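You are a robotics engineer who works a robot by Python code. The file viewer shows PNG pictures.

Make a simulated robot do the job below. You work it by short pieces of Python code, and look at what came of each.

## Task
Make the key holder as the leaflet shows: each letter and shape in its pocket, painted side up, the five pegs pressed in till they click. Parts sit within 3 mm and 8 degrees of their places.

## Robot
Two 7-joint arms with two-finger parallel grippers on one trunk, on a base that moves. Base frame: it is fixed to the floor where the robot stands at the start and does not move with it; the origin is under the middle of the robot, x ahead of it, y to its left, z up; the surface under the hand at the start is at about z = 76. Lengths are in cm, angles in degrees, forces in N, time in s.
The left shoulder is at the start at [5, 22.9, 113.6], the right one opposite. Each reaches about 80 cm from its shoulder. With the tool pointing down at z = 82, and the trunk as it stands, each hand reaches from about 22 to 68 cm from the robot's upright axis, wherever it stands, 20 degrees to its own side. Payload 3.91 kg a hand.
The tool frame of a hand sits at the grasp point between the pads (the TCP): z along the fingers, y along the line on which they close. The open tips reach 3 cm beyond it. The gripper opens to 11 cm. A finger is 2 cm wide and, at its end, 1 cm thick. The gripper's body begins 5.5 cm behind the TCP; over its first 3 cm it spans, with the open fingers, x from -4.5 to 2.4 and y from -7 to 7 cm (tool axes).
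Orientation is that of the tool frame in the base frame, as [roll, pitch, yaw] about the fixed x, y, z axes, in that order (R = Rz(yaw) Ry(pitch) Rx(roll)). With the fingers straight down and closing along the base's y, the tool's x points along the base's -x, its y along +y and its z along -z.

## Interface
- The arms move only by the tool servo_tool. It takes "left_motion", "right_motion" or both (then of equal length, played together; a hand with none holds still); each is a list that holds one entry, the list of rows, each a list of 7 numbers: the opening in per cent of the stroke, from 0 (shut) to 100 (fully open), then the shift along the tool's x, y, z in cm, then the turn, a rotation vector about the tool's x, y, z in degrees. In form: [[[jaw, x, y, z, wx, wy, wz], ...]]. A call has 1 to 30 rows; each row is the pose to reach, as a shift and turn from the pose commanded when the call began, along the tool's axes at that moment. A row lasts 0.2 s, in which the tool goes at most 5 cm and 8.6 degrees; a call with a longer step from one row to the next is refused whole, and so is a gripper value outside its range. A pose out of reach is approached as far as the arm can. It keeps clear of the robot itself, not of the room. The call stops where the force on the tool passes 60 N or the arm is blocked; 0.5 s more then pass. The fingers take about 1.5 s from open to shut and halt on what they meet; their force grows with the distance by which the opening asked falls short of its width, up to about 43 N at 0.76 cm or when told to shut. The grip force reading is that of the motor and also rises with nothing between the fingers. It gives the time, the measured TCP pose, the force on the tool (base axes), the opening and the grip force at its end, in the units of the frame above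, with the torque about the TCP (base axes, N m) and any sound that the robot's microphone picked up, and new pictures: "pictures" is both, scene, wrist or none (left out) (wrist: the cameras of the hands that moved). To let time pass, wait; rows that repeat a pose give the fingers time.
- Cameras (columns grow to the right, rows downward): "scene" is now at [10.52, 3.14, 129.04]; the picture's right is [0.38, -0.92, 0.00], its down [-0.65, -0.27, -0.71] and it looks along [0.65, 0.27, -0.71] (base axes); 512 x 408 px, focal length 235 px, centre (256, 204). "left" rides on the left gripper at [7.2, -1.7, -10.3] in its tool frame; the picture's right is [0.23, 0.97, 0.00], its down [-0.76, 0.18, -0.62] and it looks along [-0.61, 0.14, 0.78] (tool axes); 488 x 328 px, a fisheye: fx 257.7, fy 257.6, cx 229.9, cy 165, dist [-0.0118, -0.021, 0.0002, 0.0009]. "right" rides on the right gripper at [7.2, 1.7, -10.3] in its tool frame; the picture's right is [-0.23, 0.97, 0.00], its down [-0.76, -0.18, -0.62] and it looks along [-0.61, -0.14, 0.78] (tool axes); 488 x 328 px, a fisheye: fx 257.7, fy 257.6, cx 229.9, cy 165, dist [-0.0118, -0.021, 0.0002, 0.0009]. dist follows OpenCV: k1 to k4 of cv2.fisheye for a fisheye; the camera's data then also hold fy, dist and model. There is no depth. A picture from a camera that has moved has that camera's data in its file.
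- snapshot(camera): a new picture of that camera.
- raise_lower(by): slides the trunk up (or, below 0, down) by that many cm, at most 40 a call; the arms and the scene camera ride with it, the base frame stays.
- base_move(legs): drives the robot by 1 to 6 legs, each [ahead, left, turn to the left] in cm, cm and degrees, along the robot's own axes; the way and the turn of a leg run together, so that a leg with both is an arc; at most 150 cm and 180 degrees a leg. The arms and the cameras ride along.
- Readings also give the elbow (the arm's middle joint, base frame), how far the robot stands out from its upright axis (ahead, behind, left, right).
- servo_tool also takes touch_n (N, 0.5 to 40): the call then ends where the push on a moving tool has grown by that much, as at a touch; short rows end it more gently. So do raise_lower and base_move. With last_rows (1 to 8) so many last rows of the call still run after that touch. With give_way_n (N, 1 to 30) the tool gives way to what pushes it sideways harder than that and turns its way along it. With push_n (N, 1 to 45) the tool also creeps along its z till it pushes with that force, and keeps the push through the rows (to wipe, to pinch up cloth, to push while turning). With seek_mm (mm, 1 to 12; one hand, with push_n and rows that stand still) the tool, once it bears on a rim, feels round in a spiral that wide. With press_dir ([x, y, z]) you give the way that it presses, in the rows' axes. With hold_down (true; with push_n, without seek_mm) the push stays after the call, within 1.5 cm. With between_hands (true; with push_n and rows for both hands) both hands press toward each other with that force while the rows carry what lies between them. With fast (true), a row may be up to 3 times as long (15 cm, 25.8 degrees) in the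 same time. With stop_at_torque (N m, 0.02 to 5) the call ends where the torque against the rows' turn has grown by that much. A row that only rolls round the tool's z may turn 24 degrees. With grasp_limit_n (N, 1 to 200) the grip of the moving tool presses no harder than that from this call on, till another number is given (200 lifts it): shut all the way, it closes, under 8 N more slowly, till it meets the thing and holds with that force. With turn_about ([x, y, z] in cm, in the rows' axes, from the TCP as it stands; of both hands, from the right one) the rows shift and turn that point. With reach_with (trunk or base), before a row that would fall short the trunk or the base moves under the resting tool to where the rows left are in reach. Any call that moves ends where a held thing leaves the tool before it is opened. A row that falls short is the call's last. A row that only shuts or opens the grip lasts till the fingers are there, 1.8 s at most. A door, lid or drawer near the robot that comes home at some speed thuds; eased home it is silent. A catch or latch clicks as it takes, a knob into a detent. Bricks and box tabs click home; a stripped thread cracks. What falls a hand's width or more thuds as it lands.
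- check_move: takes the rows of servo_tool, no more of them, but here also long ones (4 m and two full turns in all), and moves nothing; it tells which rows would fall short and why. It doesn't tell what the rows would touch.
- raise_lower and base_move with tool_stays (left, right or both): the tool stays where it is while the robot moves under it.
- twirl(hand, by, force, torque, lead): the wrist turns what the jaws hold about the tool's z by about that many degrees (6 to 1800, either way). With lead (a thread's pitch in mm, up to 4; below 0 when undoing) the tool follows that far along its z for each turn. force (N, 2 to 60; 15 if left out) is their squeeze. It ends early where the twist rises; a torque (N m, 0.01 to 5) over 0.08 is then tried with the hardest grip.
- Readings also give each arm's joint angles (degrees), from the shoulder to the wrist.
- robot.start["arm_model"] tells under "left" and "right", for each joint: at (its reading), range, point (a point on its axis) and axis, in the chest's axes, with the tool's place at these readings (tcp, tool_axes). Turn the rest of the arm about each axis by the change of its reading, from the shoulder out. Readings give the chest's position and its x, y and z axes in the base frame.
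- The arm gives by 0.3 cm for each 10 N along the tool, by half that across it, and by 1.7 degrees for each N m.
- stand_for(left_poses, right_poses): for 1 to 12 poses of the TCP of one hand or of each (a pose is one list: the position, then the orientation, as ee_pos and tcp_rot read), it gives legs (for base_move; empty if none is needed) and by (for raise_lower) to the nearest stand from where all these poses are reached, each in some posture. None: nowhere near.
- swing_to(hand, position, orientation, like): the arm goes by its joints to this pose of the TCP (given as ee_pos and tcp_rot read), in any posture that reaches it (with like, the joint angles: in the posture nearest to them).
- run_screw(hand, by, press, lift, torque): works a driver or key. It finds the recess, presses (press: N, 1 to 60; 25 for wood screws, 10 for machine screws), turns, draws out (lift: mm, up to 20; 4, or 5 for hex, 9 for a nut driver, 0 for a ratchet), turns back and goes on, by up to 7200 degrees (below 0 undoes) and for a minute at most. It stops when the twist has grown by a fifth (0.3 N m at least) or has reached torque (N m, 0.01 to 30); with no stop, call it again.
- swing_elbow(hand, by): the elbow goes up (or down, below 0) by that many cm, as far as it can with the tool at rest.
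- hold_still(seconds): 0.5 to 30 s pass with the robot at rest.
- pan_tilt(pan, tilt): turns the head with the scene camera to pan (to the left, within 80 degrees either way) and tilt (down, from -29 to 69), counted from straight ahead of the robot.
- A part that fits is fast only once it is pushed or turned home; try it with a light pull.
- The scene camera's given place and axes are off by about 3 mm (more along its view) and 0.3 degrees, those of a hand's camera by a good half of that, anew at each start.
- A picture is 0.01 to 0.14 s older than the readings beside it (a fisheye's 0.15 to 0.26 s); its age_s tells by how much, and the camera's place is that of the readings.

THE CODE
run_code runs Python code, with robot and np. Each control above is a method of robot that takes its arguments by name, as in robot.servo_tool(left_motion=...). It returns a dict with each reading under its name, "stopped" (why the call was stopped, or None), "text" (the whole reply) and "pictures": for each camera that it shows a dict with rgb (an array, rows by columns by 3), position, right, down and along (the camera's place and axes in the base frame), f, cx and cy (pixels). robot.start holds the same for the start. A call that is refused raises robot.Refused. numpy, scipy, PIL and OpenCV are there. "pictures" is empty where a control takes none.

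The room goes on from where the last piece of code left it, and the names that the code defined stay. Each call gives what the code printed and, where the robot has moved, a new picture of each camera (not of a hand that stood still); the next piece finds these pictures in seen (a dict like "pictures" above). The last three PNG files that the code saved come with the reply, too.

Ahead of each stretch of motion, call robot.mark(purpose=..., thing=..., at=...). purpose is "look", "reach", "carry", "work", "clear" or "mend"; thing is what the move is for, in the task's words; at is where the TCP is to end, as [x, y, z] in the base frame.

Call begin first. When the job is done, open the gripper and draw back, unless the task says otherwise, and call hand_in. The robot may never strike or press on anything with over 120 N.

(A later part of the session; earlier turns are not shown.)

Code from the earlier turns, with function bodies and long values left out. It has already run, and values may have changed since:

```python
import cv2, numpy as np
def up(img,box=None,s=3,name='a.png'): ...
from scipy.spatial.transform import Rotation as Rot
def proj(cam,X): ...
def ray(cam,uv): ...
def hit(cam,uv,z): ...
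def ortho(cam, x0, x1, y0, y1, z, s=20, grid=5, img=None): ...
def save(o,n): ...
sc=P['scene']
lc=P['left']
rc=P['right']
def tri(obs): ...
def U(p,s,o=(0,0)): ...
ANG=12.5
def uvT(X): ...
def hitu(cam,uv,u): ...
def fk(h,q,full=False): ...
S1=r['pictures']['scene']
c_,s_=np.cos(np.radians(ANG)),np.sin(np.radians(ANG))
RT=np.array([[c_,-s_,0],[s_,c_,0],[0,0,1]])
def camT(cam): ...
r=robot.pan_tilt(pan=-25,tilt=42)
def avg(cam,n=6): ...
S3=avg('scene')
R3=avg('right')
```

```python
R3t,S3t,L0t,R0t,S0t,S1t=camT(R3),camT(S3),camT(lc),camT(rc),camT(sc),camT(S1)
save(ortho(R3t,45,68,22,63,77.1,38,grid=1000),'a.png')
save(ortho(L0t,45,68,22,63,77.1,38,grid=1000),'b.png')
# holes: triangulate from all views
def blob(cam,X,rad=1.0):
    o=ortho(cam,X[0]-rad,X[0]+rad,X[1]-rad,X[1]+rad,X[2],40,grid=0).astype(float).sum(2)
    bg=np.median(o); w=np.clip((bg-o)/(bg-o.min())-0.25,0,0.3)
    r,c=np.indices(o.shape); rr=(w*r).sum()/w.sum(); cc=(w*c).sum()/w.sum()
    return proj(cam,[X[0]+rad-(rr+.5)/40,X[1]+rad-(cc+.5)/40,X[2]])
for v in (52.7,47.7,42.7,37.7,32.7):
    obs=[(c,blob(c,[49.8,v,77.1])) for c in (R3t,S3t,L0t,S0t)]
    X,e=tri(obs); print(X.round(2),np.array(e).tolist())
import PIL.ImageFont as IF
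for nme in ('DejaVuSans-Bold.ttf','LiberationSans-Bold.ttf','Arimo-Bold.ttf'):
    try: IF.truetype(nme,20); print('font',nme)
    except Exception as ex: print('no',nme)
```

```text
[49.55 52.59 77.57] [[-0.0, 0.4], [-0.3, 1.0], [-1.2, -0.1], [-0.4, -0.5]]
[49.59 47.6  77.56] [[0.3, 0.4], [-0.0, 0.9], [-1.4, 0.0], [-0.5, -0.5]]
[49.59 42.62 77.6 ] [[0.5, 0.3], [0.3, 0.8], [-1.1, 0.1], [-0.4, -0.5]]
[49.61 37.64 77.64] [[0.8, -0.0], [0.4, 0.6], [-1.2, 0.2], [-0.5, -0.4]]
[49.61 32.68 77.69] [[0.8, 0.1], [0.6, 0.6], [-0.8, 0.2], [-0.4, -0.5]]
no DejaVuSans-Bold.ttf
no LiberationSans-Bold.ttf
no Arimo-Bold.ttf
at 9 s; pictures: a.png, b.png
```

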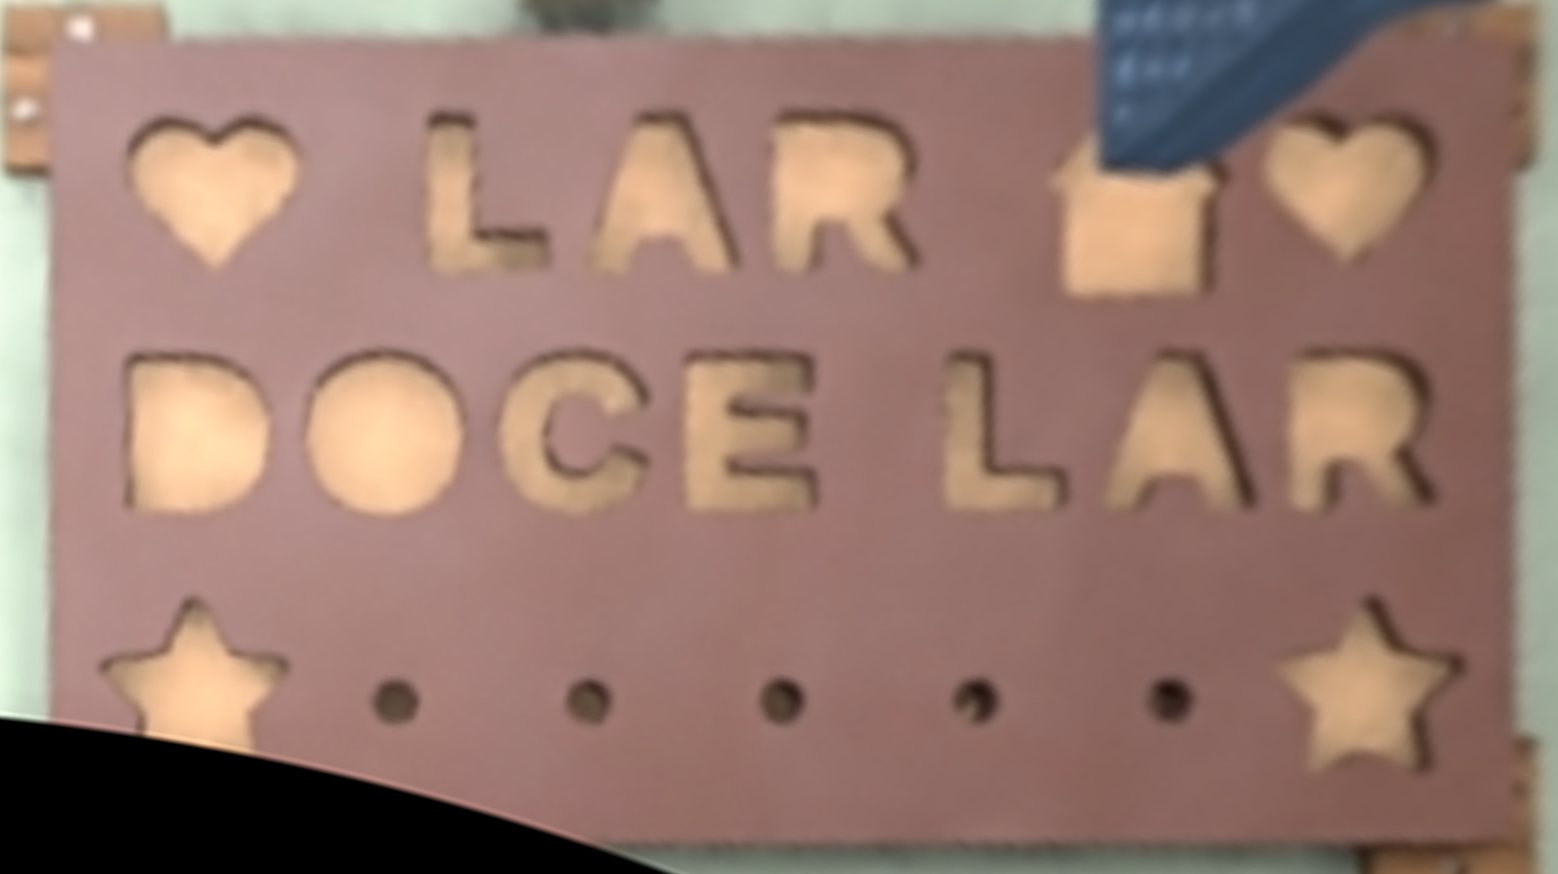

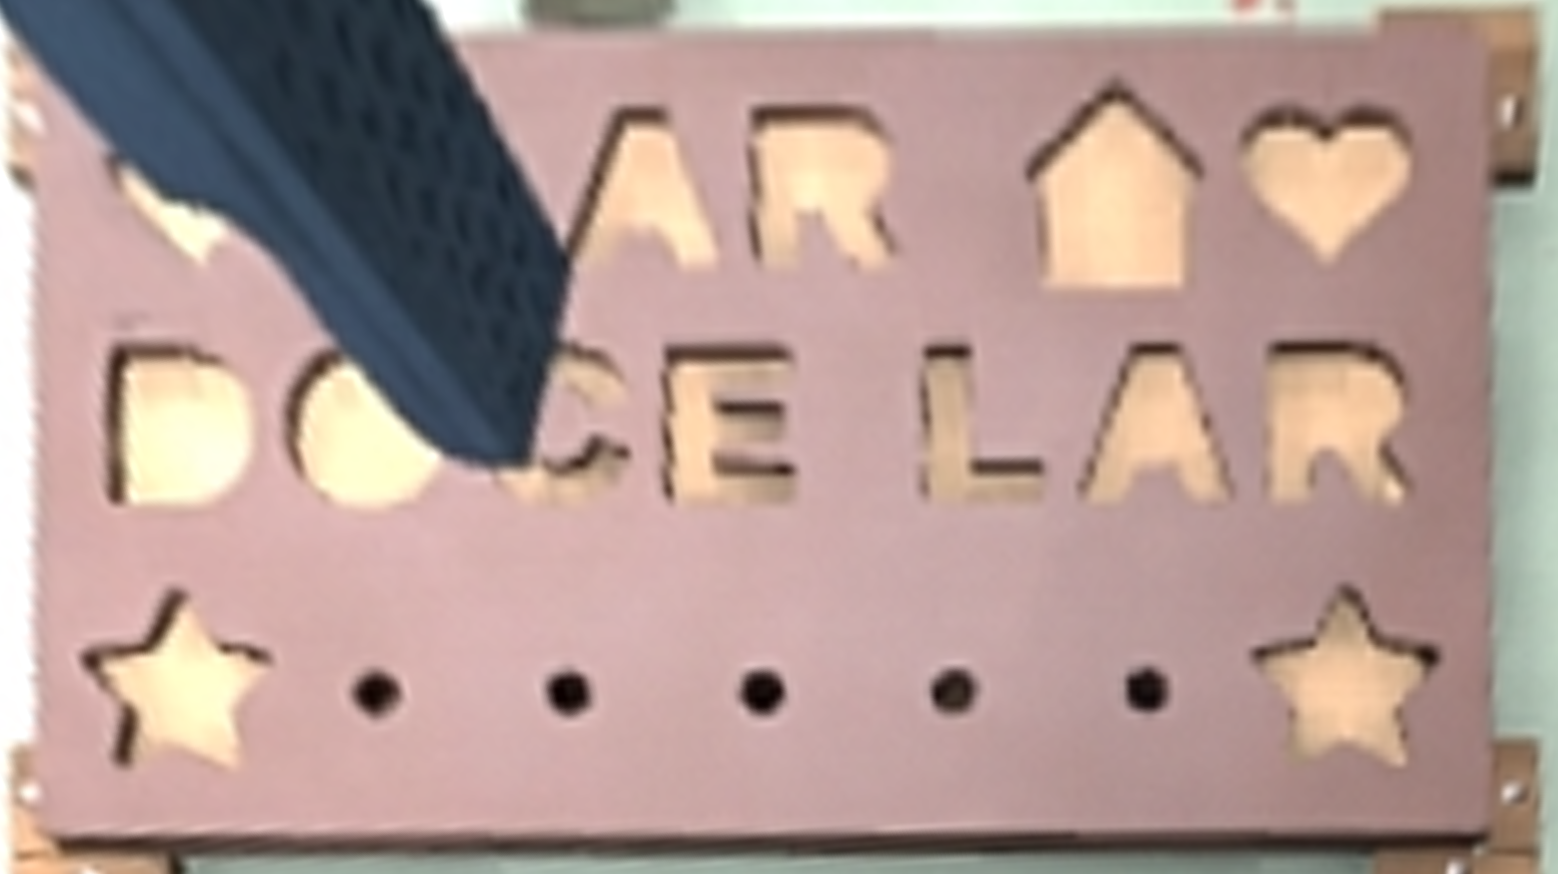

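```python
import re,time
from scipy.optimize import least_squares
from scipy import ndimage as ndi
GL={'L':"M137 0 V1409 H432 V228 H1188 V0 Z",
'E':"M137 0 V1409 H1245 V1181 H432 V827 H1184 V599 H432 V228 H1286 V0 Z",
'A':"M1133 0 L1008 360 H471 L346 0 H51 L565 1409 H913 L1425 0 Z M739 1192 L537 582 H942 Z",
'R':"M1105 0 L778 535 H432 V0 H137 V1409 H841 Q1093 1409 1230 1300.5 T1367 989 Q1367 841 1283 733.5 T1056 592 L1437 0 Z M1070 977 Q1070 1180 810 1180 H432 V764 H818 Q942 764 1006 820 T1070 977 Z",
'D':"M1393 715 Q1393 497 1307.5 334.5 T1065.5 86 T707 0 H137 V1409 H647 Q1003 1409 1198 1229.5 T1393 715 Z M1096 715 Q1096 942 978 1061.5 T641 1181 H432 V228 H682 Q872 228 984 359 T1096 715 Z",
'O':"M1507 711 Q1507 491 1420 324 T1171 68.5 T793 -20 Q461 -20 272.5 175.5 T84 711 Q84 1050 272 1240 T795 1430 T1318.5 1238 T1507 711 Z M1206 711 Q1206 939 1098 1068.5 T795 1198 Q597 1198 489 1069.5 T381 711 Q381 479 491.5 345.5 T793 212 Q991 212 1098.5 342 T1206 711 Z",
'C':"M795 212 Q1062 212 1166 480 L1423 383 Q1340 179 1179.5 79.5 T795 -20 Q455 -20 269.5 172.5 T84 711 Q84 1058 263 1244 T782 1430 Q1030 1430 1186 1330.5 T1405 1038 L1145 967 Q1112 1073 1015.5 1135.5 T788 1198 Q588 1198 484.5 1074 T381 711 Q381 468 487.5 340 T795 212 Z"}
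def parse(s):
    out=[];cur=[];p=None;c=None
    for cmd,args in re.findall(r'([MLHVQTZ])([^MLHVQTZ]*)',s):
        a=[float(x) for x in args.split()]
        if cmd in'ML': p=np.array(a); cur.append(p)
        elif cmd=='H': p=np.array([a[0],p[1]]); cur.append(p)
        elif cmd=='V': p=np.array([p[0],a[0]]); cur.append(p)
        elif cmd in'QT':
            if cmd=='Q': c=np.array(a[:2]); e=np.array(a[2:])
            else: c=2*p-c; e=np.array(a)
            for t in np.linspace(0,1,8)[1:]: cur.append((1-t)**2*p+2*t*(1-t)*c+t*t*e)
            p=e
        else: out.append(np.array(cur)); cur=[]
    return out
# shapes are given as (right, up); stored as (a,b) = (up, left) so that theta=0 is upright on the board
def ab(p): p=np.asarray(p,float); return np.stack([p[:,1],-p[:,0]],1)
def shape(k,par):
    if k in GL:
        ps=parse(GL[k]); cx=(ps[0][:,0].min()+ps[0][:,0].max())/2
        return [ab((p-[cx,704.5])*par[0]/1409) for p in ps]
    if k=='star':
        t=np.radians(90+36*np.arange(10)); r=np.where(np.arange(10)%2==0,par[0],par[1])
        return [ab(np.stack([r*np.cos(t),r*np.sin(t)],1))]
    if k=='house':
        w,e,hb,H=par; y0=-H/2
        return [ab([(-w,y0),(w,y0),(w,y0+hb),(e,y0+hb),(0,y0+H),(-e,y0+hb),(-w,y0+hb)])]
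    if k=='heart':
        a,r,h=par; cy=(h+r)/2-r; tip=np.array([0,cy-h]); C=np.array([a,cy])
        d=tip-C; t0=np.arctan2(d[1],d[0])+np.arccos(r/np.linalg.norm(d)); t1=np.pi-np.arccos(min(a/r,1))
        t=np.linspace(t0,t1,24); arc=C+r*np.stack([np.cos(t),np.sin(t)],1)
        return [ab(np.vstack([tip,arc,(arc*[-1,1])[::-1][1:]]))]
    if k=='hole':
        t=np.linspace(0,2*np.pi,33)[:-1]; return [np.stack([np.cos(t),np.sin(t)],1)*par[0]]
SP={k:[3.9] for k in GL}; SP.update(star=[2.45,1.15],house=[1.8,2.15,3.0,5.2],heart=[1.0,1.15,2.75],hole=[0.45])
GR=0.025; GN=321; _g=(np.arange(GN)-GN//2)*GR; GA,GB=np.meshgrid(_g,_g,indexing='ij')
def psdf(poly,A,B):
    d=np.full(A.shape,1e9,np.float32); ins=np.zeros(A.shape,bool); A=A.astype(np.float32);B=B.astype(np.float32)
    for p,q in zip(poly.astype(np.float32),np.roll(poly,-1,0).astype(np.float32)):
        e=q-p; L=e@e
        if L<1e-10: continue
        t=np.clip(((A-p[0])*e[0]+(B-p[1])*e[1])/L,0,1)
        d=np.minimum(d,(A-p[0]-t*e[0])**2+(B-p[1]-t*e[1])**2)
        if abs(e[1])>1e-9: ins^=((p[1]>B)!=(q[1]>B))&(A<p[0]+(B-p[1])*e[0]/e[1])
    return np.sqrt(d)*np.where(ins,-1,1).astype(np.float32)
_sd={}
def sdf(k,par=None,holes=False):
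    par=SP[k] if par is None else par
    key=(k,tuple(np.round(par,5)),holes)
    if key not in _sd:
        if len(_sd)>200: _sd.clear()
        ps=shape(k,par); s=psdf(ps[0],GA,GB)
        if holes:
            for p in ps[1:]: s=np.maximum(s,-psdf(p,GA,GB))
        _sd[key]=s.astype(np.float32)
    return _sd[key]
def look(s,X,pose):
    c,sn=np.cos(np.radians(pose[2])),np.sin(np.radians(pose[2])); du=X[...,0]-pose[0]; dv=X[...,1]-pose[1]
    a=du*c+dv*sn; b=-du*sn+dv*c
    return ndi.map_coordinates(s,[a/GR+GN//2,b/GR+GN//2],order=1,mode='nearest')
def place(p,pose):
    c,sn=np.cos(np.radians(pose[2])),np.sin(np.radians(pose[2]))
    return np.stack([pose[0]+p[:,0]*c-p[:,1]*sn,pose[1]+p[:,0]*sn+p[:,1]*c],1)
# finger tips in the tool frame
def Rof(rpy): return Rot.from_euler('xyz',rpy,degrees=True).as_matrix()
def camTool(cam,pos,rpy):
    R=Rof(rpy); c=dict(cam); c['position']=R.T@(cam['position']-np.array(pos))
    for k in('right','down','along'): c[k]=R.T@cam[k]
    return c
ct=camTool(rc,robot.start['right_ee_pos'],robot.start['right_tcp_rot']); print({k:np.round(ct[k],3) for k in('position','right','down','along')})
def hity(c,uv,y):
    d=ray(c,uv); return (c['position']+d*(y-c['position'][1])/d[1]).round(2)
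for p in [(412,388),(443,455),(375,640),(260,645)]: print(hity(ct,U(p,3),-5.5))
for p in [(961,272),(968,358),(1062,522),(1140,505)]: print(hity(ct,U(p,3),5.5))
up(R3['rgb'],(60,110,170,230),8,'a.png'); up(R3['rgb'],(305,70,425,190),8,'b.png')
```

```text
{'position': array([  7.27,   1.83, -10.22]), 'right': array([-0.227,  0.974, -0.001]), 'down': array([-0.762, -0.178, -0.623]), 'along': array([-0.607, -0.141,  0.782])}
[ 1.1 -5.5  3. ]
[-0.62 -5.5   2.95]
[-0.73 -5.5  -2.25]
[ 1.5  -5.5  -4.31]
[1.37 5.5  2.47]
[-0.38  5.5   2.32]
[-0.35  5.5  -2.54]
[ 1.66  5.5  -4.57]
at 9 s; pictures: a.png, b.png
```

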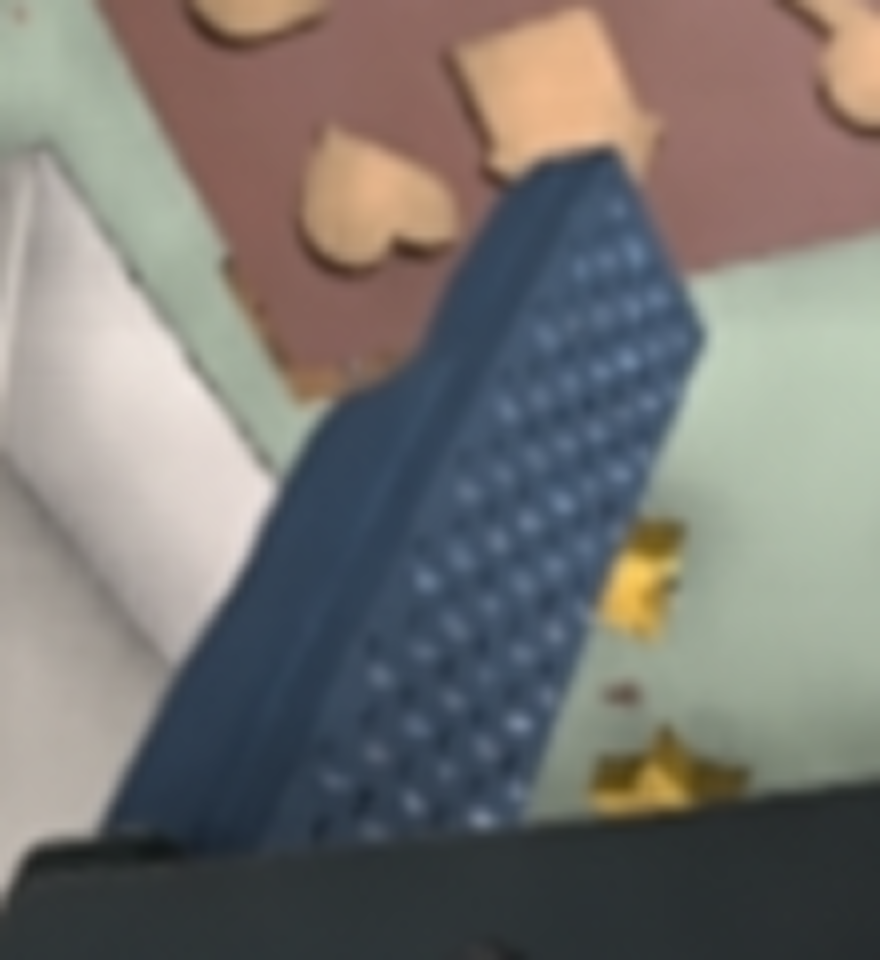

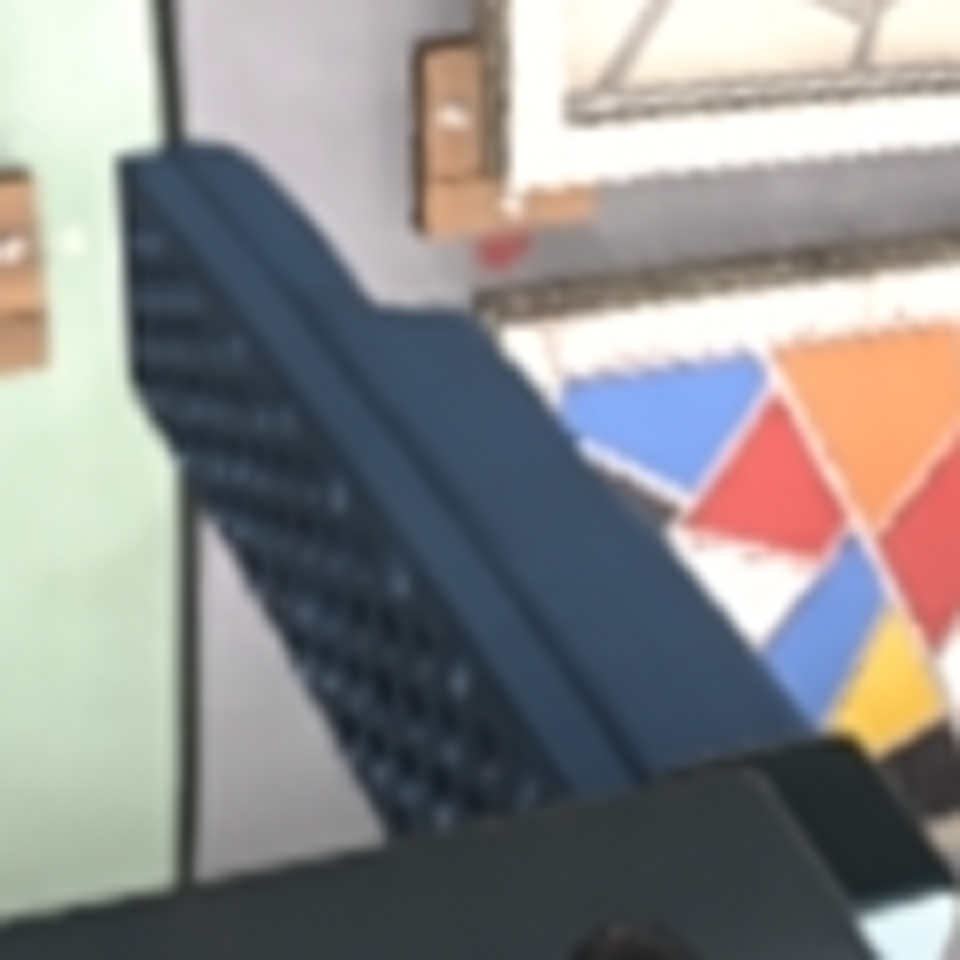

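```python
ZB=77.6; DEP=0.4; CL=0.12; ZT=76.1; TH=1.6
PK={'H1':('heart',57.35,62.9),'L1':('L',50.2,62.9),'A1':('A',45.6,62.9),'R1':('R',41.0,62.9),'Ho':('house',33.4,62.9),'H2':('heart',27.9,62.9),
'D':('D',57.7,56.6),'O':('O',52.9,56.6),'C':('C',48.0,56.6),'E':('E',43.4,56.6),'L2':('L',36.8,56.6),'A2':('A',32.2,56.6),'R2':('R',27.5,56.6),
'S1':('star',57.75,49.6),'S2':('star',27.3,49.6)}
PK={n:(k,np.array([u,v,0.])) for n,(k,v,u) in PK.items()}
for i in range(5): PK['P%d'%(i+1)]=('hole',np.array([49.6,52.6-5*i,0.]))
def roi(cam,X,rad,zs,pad=3):
    t=np.linspace(0,2*np.pi,24); pts=np.vstack([np.stack([X[0]+rad*np.cos(t),X[1]+rad*np.sin(t),np.full_like(t,z)],1) for z in zs])
    uv=proj(cam,pts); H,W=cam['rgb'].shape[:2]
    x0,y0=np.maximum(np.floor(uv.min(0))-pad,0).astype(int); x1=int(min(np.ceil(uv[:,0].max())+pad,W)); y1=int(min(np.ceil(uv[:,1].max())+pad,H))
    return x0,y0,x1,y1
def grid(b,ss=2):
    xs=b[0]+(np.arange((b[2]-b[0])*ss)+.5)/ss-.5; ys=b[1]+(np.arange((b[3]-b[1])*ss)+.5)/ss-.5
    return np.stack(np.meshgrid(xs,ys),-1)
def down(a,ss=2,sig=0.8):
    a=cv2.GaussianBlur(a.astype(np.float32),(0,0),sig*ss)
    return cv2.resize(a,(a.shape[1]//ss,a.shape[0]//ss),interpolation=cv2.INTER_AREA)
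def atz(cam,d,z): return cam['position']+d*((z-cam['position'][2])/d[...,2])[...,None]
def cov(s,w): return np.clip(.5-s/w,0,1)
def fingermask(rgb):
    r,g,b=[rgb[...,i].astype(float) for i in range(3)]
    m=((b>r+8)&(b>g+2)&(b<175)&(b<r+75))|((r<70)&(g>=r-3)&(b>=r-3))
    return cv2.morphologyEx(m.astype(np.uint8),cv2.MORPH_OPEN,np.ones((3,3),np.uint8))
class PV:   # one pocket in one picture
    def __init__(s,cam,k,pose,bad=None,band=0.45,sig=0.8):
        s.cam=cam; s.k=k; s.sig=sig; s.ok=False
        s.b=b=roi(cam,pose,1.2 if k=='hole' else 3.4,[ZB])
        if b[2]-b[0]<6 or b[3]-b[1]<6: return
        s.d=ray(cam,grid(b)); X=atz(cam,ray(cam,grid(b,1)),ZB)
        s.w=0.5*np.linalg.norm(X[1:,1:]-X[:-1,:-1],axis=-1).mean()/1.4
        sd=look(sdf(k),X,pose)-CL; s.m=(sd<band*0.8)&(sd>-band-0.45)
        bm=cv2.dilate(fingermask(cam['rgb']),np.ones((7,7),np.uint8))>0
        if bad is not None: bm|=bad
        s.m&=~bm[b[1]:b[3],b[0]:b[2]]; s.m[:2]=s.m[-2:]=False; s.m[:,:2]=s.m[:,-2:]=False
        s.I=cam['rgb'][b[1]:b[3],b[0]:b[2]].astype(float)[s.m]; s.xy=(X[...,:2]-pose[:2])[s.m]/3
        s.ok=s.m.sum()>60
    def res(s,pose,z=None,dep=None,cl=None,par=None,full=False):
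        z=ZB if z is None else z; dep=DEP if dep is None else dep; cl=CL if cl is None else cl
        S=sdf(s.k,par)
        s0=look(S,atz(s.cam,s.d,z),pose)-cl; s1=look(S,atz(s.cam,s.d,z-(1.2 if s.k=='hole' else dep)),pose)-cl
        i=cov(s0,s.w); f=cov(np.maximum(s0,s1),s.w)
        top=down(1-i,2,s.sig)[s.m]; wall=down(i-f,2,s.sig)[s.m]; fl=down(f,2,s.sig)[s.m]; fd=down(f*np.clip(-s1/0.6,0,1),2,s.sig)[s.m]
        x,y=s.xy.T
        A=np.stack([top,top*x,top*y,wall,fl,fd,fl*x,fl*y],1)
        co=np.linalg.solve(A.T@A+1e-3*np.eye(8),A.T@s.I); r=(A@co-s.I)
        return (r,A@co) if full else r.ravel()
def overlay(cam,items,box,z,s=40):
    o=ortho(cam,box[0],box[1],box[2],box[3],z,s,grid=0).copy()
    for k,pose,zz,off,col in items:
        cs,_=cv2.findContours((sdf(k,holes=(off==0))<=off).astype(np.uint8),cv2.RETR_LIST,cv2.CHAIN_APPROX_NONE)
        for c in cs:
            p=place((c[::3,0,::-1]-GN//2)*GR,pose); X=np.c_[p,np.full(len(p),zz)]
            X=cam['position']+(X-cam['position'])*(z-cam['position'][2])/(zz-cam['position'][2])
            q=np.stack([(box[3]-X[:,1])*s-.5,(box[1]-X[:,0])*s-.5],1)
            cv2.polylines(o,[(q*16).astype(np.int32)],True,col,1,cv2.LINE_AA,4)
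    return o
t0=time.time(); FIT={}
for cn,cam in (('R3',R3t),('L0',L0t)):
  for n,(k,pose) in PK.items():
    p0=pose.copy()
    if cn=='L0': p0+=[0,0.3,0]
    for it in range(2):
        v=PV(cam,k,p0)
        if not v.ok: break
        f=least_squares(lambda x:v.res([x[0],x[1],0],cl=x[2],dep=x[3]),[p0[0],p0[1],CL,DEP],diff_step=None,x_scale=0.1,method='lm' ,max_nfev=40,jac='2-point') if False else None
        x=np.array([p0[0],p0[1],CL,DEP])
        for _ in range(6):
            fn=lambda x:v.res([x[0],x[1],0],cl=x[2],dep=x[3]); r0=fn(x)
            J=np.stack([(fn(x+0.02*e)-r0)/0.02 for e in np.eye(4)],1); x=x-np.clip(np.linalg.solve(J.T@J+1e2*np.eye(4),J.T@r0),-.2,.2)
        p0[:2]=x[:2]
    if v.ok: FIT[cn,n]=x; print(cn,n,x.round(2),r0.std().round(1))
print(time.time()-t0)
save(overlay(R3t,[(k,np.r_[FIT['R3',n][:2],0],ZB,CL,(0,255,0)) for n,(k,p) in PK.items() if ('R3',n) in FIT],(45,68,22,63),ZB,38),'a.png')
save(overlay(L0t,[(k,np.r_[FIT['L0',n][:2],0],ZB,CL,(0,255,0)) for n,(k,p) in PK.items() if ('L0',n) in FIT],(45,68,22,63),ZB,38),'b.png')
```

```text
R3 H1 [63.93 57.38  0.74  1.6 ] 20.3
R3 L1 [62.97 50.02  0.15  1.44] 11.3
R3 A1 [62.72 45.64  0.18  0.81] 7.1
R3 R1 [62.74 40.78  0.17  0.81] 8.3
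R3 Ho [62.67 33.39  0.27  0.18] 6.6
R3 H2 [6.266e+01 2.782e+01 2.000e-02 2.700e-01] 6.7
R3 D [57.97 57.78  0.73  1.6 ] 20.8
R3 O [56.48 52.89  0.07  0.41] 5.2
R3 C [56.54 47.81  0.2   1.25] 10.0
R3 E [56.61 43.23  0.22  1.06] 11.0
R3 L2 [56.63 36.67  0.14  0.28] 8.1
R3 A2 [56.49 32.21  0.15  0.54] 8.5
R3 R2 [56.5  27.29  0.16  0.75] 8.7
R3 S1 [49.65 57.87  0.25  1.37] 12.8
R3 S2 [49.68 27.25  0.2   0.55] 8.2
R3 P1 [49.48 52.61  0.13  0.4 ] 2.4
R3 P2 [49.5 47.6  0.1  0.4] 3.2
R3 P3 [49.53 42.57  0.1   0.4 ] 3.5
R3 P4 [49.52 37.53  0.09  0.4 ] 3.2
R3 P5 [49.55 32.52  0.1   0.4 ] 3.4
L0 A1 [62.54 45.93  0.09  0.1 ] 9.0
L0 R1 [62.7  41.14  0.12  0.46] 11.9
L0 Ho [62.68 33.63  0.12  0.28] 9.4
L0 H2 [ 6.268e+01  2.811e+01 -3.000e-02  2.400e-01] 9.9
L0 D [5.646e+01 5.786e+01 3.000e-02 1.200e-01] 11.5
L0 O [5.644e+01 5.309e+01 2.000e-02 2.300e-01] 8.9
L0 C [56.6  48.29  0.13  0.25] 14.1
L0 E [56.63 43.62  0.12  0.73] 19.0
L0 L2 [56.65 36.98  0.18  0.69] 18.2
L0 A2 [56.52 32.56  0.13  0.38] 10.7
L0 R2 [56.54 27.71  0.13  0.4 ] 11.8
L0 S1 [49.66 57.96  0.14  0.21] 16.0
L0 S2 [49.73 27.6   0.19  0.21] 15.8
L0 P1 [49.51 52.81  0.11  0.4 ] 6.8
L0 P2 [49.54 47.84  0.09  0.4 ] 7.9
L0 P3 [49.57 42.8   0.11  0.4 ] 8.4
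L0 P4 [49.55 37.82  0.14  0.4 ] 8.9
L0 P5 [49.64 32.82  0.08  0.4 ] 7.4
5.201201677322388
at 9 s; pictures: a.png, b.png
```

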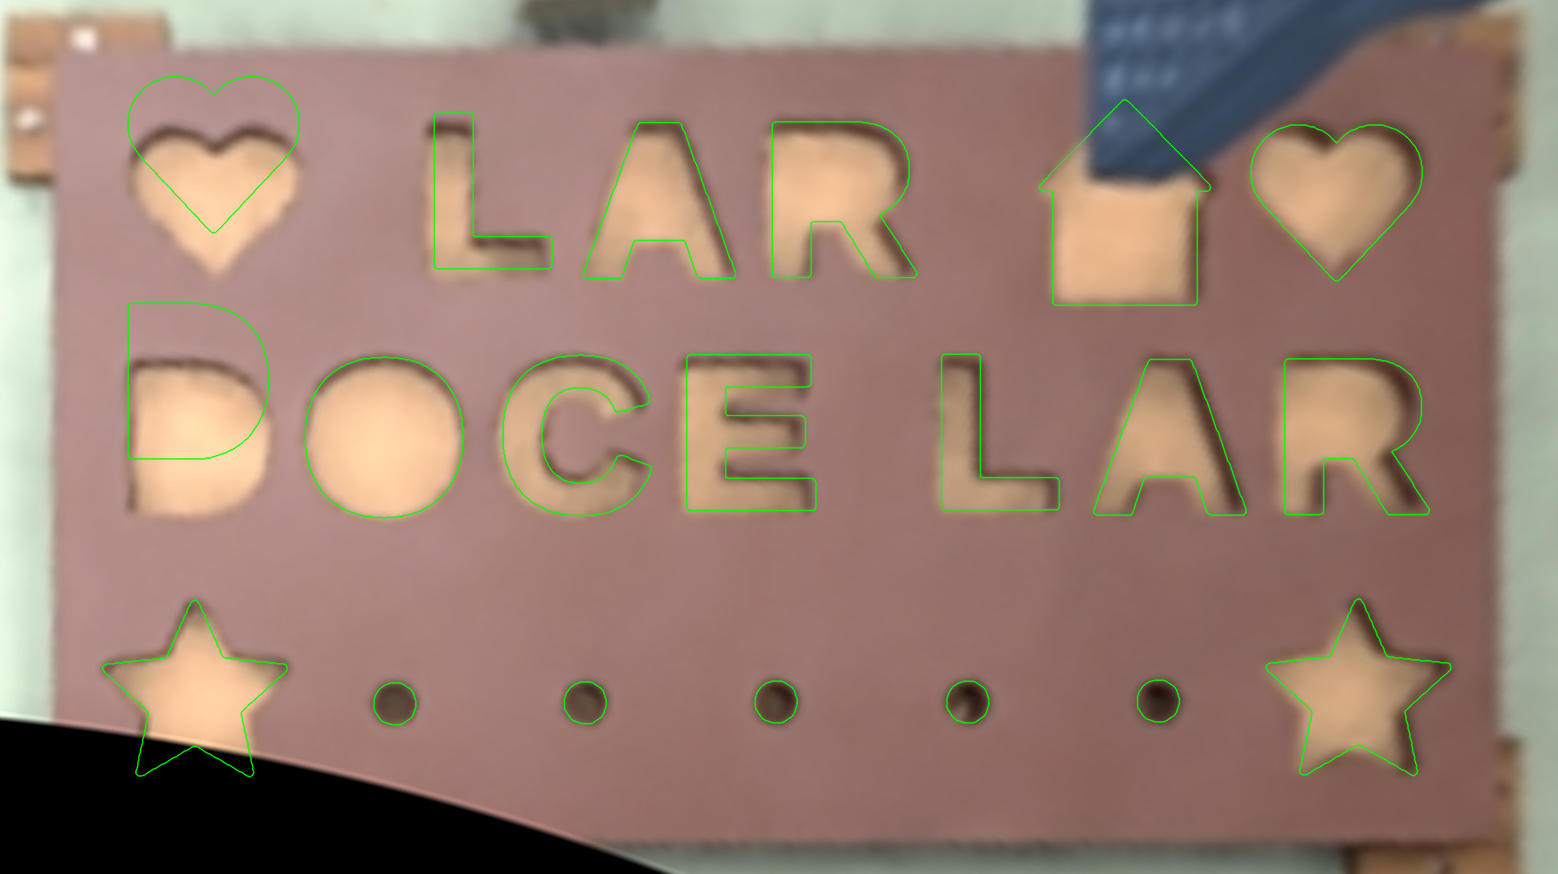

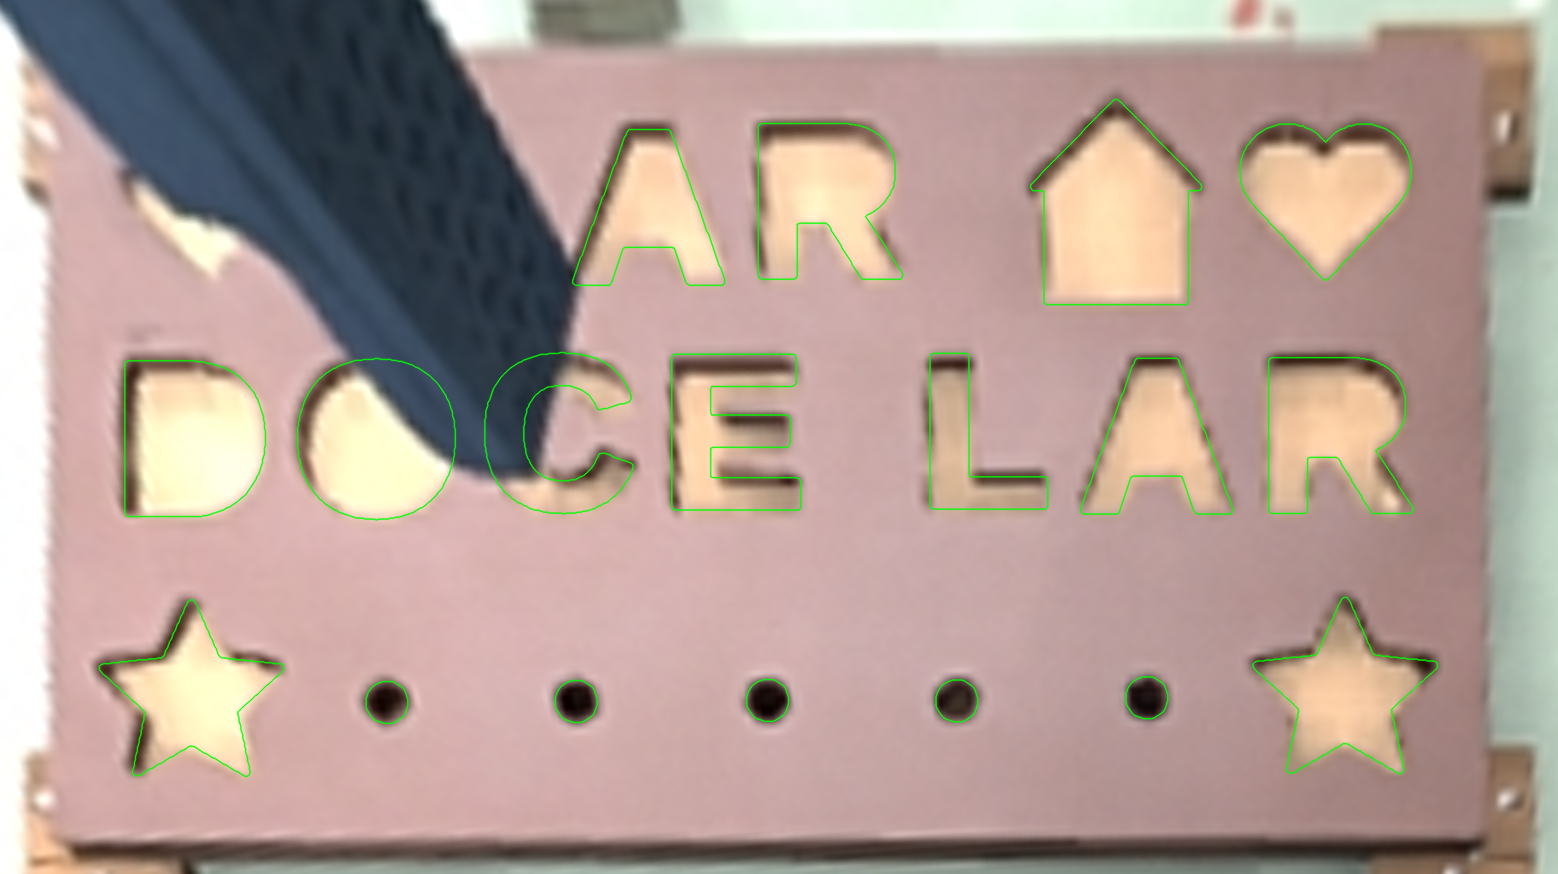

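```python
PK={n:(k,p) for n,(k,p) in PK.items()}
for n,v in dict(H1=57.38,L1=50.1,A1=45.62,R1=40.8,Ho=33.35,H2=27.82).items(): PK[n][1][:2]=(62.65,v)
for n,v in dict(D=57.65,O=52.89,C=47.87,E=43.28,L2=36.67,A2=32.22,R2=27.35).items(): PK[n][1][:2]=(56.5,v)
PK['S1'][1][:2]=(49.6,57.8); PK['S2'][1][:2]=(49.68,27.28)
for i in range(5): PK['P%d'%(i+1)][1][:2]=(49.49+.015*i,52.61-5.02*i)
SP['heart']=[1.04,1.1,2.68]
def gn(fn,x,h,it=8,lim=None,free=None,hub=None,prior=None):
    x=np.array(x,float); h=np.array(h,float); free=list(range(len(x))) if free is None else list(free); lam=1e-3
    def cost(r,c): 
        a=np.abs(r); return np.where(a<c,.5*r*r,c*(a-.5*c)).sum()
    r0=fn(x)
    for _ in range(it):
        c=hub or max(2.0*np.median(np.abs(r0))*1.48,2.)
        J=np.stack([(fn(x+h[i]*np.eye(len(x))[i])-fn(x-h[i]*np.eye(len(x))[i]))/2 for i in free],1)
        w=np.minimum(1,c/np.maximum(np.abs(r0),1e-9)); H=J.T@(J*w[:,None]); g=J.T@(w*r0); done=False
        for _2 in range(6):
            d=-np.linalg.solve(H+lam*np.diag(np.diag(H))+1e-6*np.eye(len(free)),g); m=np.abs(d).max()
            if m>8: d*=8/m
            xn=x.copy(); xn[free]+=d*h[free]; rn=fn(xn)
            if cost(rn,c)<=cost(r0,c): x,r0=xn,rn; lam/=3; done=True; break
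            lam=lam*8+1e-2
        if not done or np.abs(d).max()<0.05: break
    return x,r0
class QV:   # one loose or held part in one picture
    def __init__(s,cam,k,pose,ztop,bad=None,band=0.4,sig=0.8,auto=True):
        s.cam=cam; s.k=k; s.sig=sig; s.ok=False
        s.b=b=roi(cam,pose,3.5,[ztop,ztop-TH])
        if b[2]-b[0]<6 or b[3]-b[1]<6: return
        s.d=ray(cam,grid(b)); d1=ray(cam,grid(b,1)); X=atz(cam,d1,ztop)
        s.w=0.5*np.linalg.norm(X[1:,1:]-X[:-1,:-1],axis=-1).mean()/1.4
        sd=np.min([look(sdf(k),atz(cam,d1,z),pose) for z in np.linspace(ztop,ztop-TH,8)],0)
        s.m=sd<band
        bm=(cv2.dilate(fingermask(cam['rgb']),np.ones((5,5),np.uint8))>0) if auto else np.zeros(cam['rgb'].shape[:2],bool)
        if bad is not None: bm=bm|bad
        s.m&=~bm[b[1]:b[3],b[0]:b[2]]; s.m[:2]=s.m[-2:]=False; s.m[:,:2]=s.m[:,-2:]=False
        s.I=cam['rgb'][b[1]:b[3],b[0]:b[2]].astype(float)[s.m]; s.ok=s.m.sum()>60
        if not s.ok: return
        xy=(X[...,:2]-np.array(pose[:2]))[s.m]; s.xy=xy/3
        cs=np.array([(a,c) for a in np.arange(-6,6.1,1.2) for c in np.arange(-6,6.1,1.2)])
        G=np.exp(-((xy[:,None]-cs[None])**2).sum(-1)/(2*.8**2)); s.G=G[:,G.max(0)>.5]
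    def res(s,pose,ztop,th=None,off=0.,par=None,full=False,tilt=None):
        th=TH if th is None else th; S=sdf(s.k,par,True); n=12
        c,sn=np.cos(np.radians(pose[2])),np.sin(np.radians(pose[2]))
        Rp=np.array([[c,-sn,0],[sn,c,0],[0,0,1.]])
        if tilt is not None: Rp=Rot.from_rotvec(np.radians([tilt[0],tilt[1],0])).as_matrix()@Rp
        o=Rp.T@(s.cam['position']-[pose[0],pose[1],ztop]); d=(s.d@Rp).astype(np.float32); sl=d[...,:2]/d[...,2:]
        gx,gy=np.gradient(S,GR*1.0); pk=np.dstack([S,gx,gy]).astype(np.float32)
        acc=None
        for i,z in enumerate(np.linspace(0,-th,n)):
            q=((o[:2]+sl*(z-o[2]))/GR+GN//2).astype(np.float32)
            v=np.dstack([ndi.map_coordinates(pk[...,0],[q[...,0],q[...,1]],order=1,mode='nearest')])[...,0] if i in(0,n-1) else None
            w=cv2.remap(pk,q[...,1].copy(),q[...,0].copy(),cv2.INTER_LINEAR,borderMode=cv2.BORDER_REPLICATE)
            sd=(w[...,0] if v is None else v)-off; cv_=cov(sd,s.w)
            if acc is None: top=cv_; acc=cv_.copy(); nx=np.zeros_like(acc); ny=nx.copy(); sz=nx.copy()
            else:
                new=np.maximum(cv_-acc,0); acc=acc+new; nx+=new*w[...,1]; ny+=new*w[...,2]; sz+=new*(i/n-.5)
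        bg=1-acc; ao=bg*np.exp(-np.maximum(sd,0)/0.4)
        D=lambda a:down(a,2,s.sig)[s.m]
        top,side,bg,nx,ny,sz,ao=D(top),D(acc-top),D(bg),D(nx),D(ny),D(sz),D(ao); x,y=s.xy.T
        A=np.c_[top,top*x,top*y,side,nx,ny,sz,bg,ao,bg[:,None]*s.G,side[:,None]*s.G]
        reg=np.r_[1e-3,1,1,1e-3,.1,.1,.3,1e-3,.3,np.full(s.G.shape[1],.3),np.full(s.G.shape[1],2.)]
        co=np.linalg.solve(A.T@A+np.diag(reg),A.T@s.I); r=A@co-s.I
        return (r,A@co,co) if full else r.ravel()
def fitpart(cams,k,pose,ztop,bads=None,freez=False,rounds=2,auto=True,sig=0.8,off=None):
    x=np.r_[pose,ztop]; off=OFF.get(k,0.) if off is None else off
    for _ in range(rounds):
        vs=[QV(c,k,x[:3],x[3],None if bads is None else bads[i],auto=auto,sig=sig) for i,c in enumerate(cams)]; vs=[v for v in vs if v.ok]
        x,r=gn(lambda x:np.concatenate([v.res(x[:3],x[3],off=off) for v in vs]),x,[.025,.025,.8,.03],free=[0,1,2]+([3] if freez else []))
    return x,r.std()
OFF={}
PT={'Lb':['L',(69.9,47.4,95),[R3t,S3t]],'Lr':['L',(55.0,17.3,65),[R0t,S3t]],'Hr':['heart',(48.8,16.8,-135),[R0t,S3t]],
'C':['C',(54.8,7.5,-90),[S0t,S3t]],'D':['D',(54.9,-1.3,90),[R0t,S3t]],'Aa':['A',(55,-10.8,-80),[R0t,S3t]],'E':['E',(54.8,-19.2,-40),[R0t,S3t]],'Ab':['A',(46.6,-21.2,85),[R0t,S0t]],
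'Ra':['R',(81.8,48.5,180),[R0t,S0t]],'Rb':['R',(84.2,41.2,200),[R0t,S3t]],'Hb':['heart',(83.4,34.6,0),[R0t,S3t]],'Ho':['house',(77.3,40.1,-10),[R3t,S3t]],
'Sa':['star',(74,28.7,20),[S1t,S3t]],'Sb':['star',(82.5,26.7,0),[S1t,S3t]]}
t0=time.time(); PP={}
for n,(k,p,cams) in PT.items():
    best=None
    for dt in ((0,72,144,216,288) if k=='house' else (0,24,48) if k=='star' else (0,)):
        x,e=fitpart(cams,k,np.array(p,float)+[0,0,dt],77.7,auto=False)
        if best is None or e<best[1]: best=(x,e)
    PP[n]=best[0]; print(n,best[0].round(2),round(best[1],1))
print(time.time()-t0)
it=[(PT[n][0],x[:3],77.7,0,(0,255,0)) for n,x in PP.items()]
save(overlay(S3t,it,(66,90,20,55),77.7,40),'a.png'); save(overlay(R0t,it,(42,60,-25,22),77.7,32),'b.png'); save(overlay(R0t,it,(66,90,20,55),77.7,40),'c.png')
```

```text
Lb [69.83 47.56 98.26 77.7 ] 7.7
Lr [55.01 17.24 68.46 77.7 ] 10.0
Hr [  48.96   17.01 -148.43   77.7 ] 9.8
C [  55.28    7.48 -102.69   77.7 ] 16.1
D [55.15 -1.37 74.34 77.7 ] 13.2
Aa [ 54.99 -11.06 -84.73  77.7 ] 12.0
E [ 54.6  -19.8  -40.44  77.7 ] 12.1
Ab [ 46.83 -21.3   81.62  77.7 ] 11.9
Ra [ 82.12  48.29 171.9   77.7 ] 9.4
Rb [ 84.83  41.17 204.63  77.7 ] 8.3
Hb [84.32 34.43 10.08 77.7 ] 5.2
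Ho [ 77.45  39.42 228.57  77.7 ] 5.9
Sa [74.26 28.65 90.04 77.7 ] 10.4
Sb [82.73 26.48 19.88 77.7 ] 9.1
28.042190074920654
at 9 s; pictures: a.png, b.png, c.png
```

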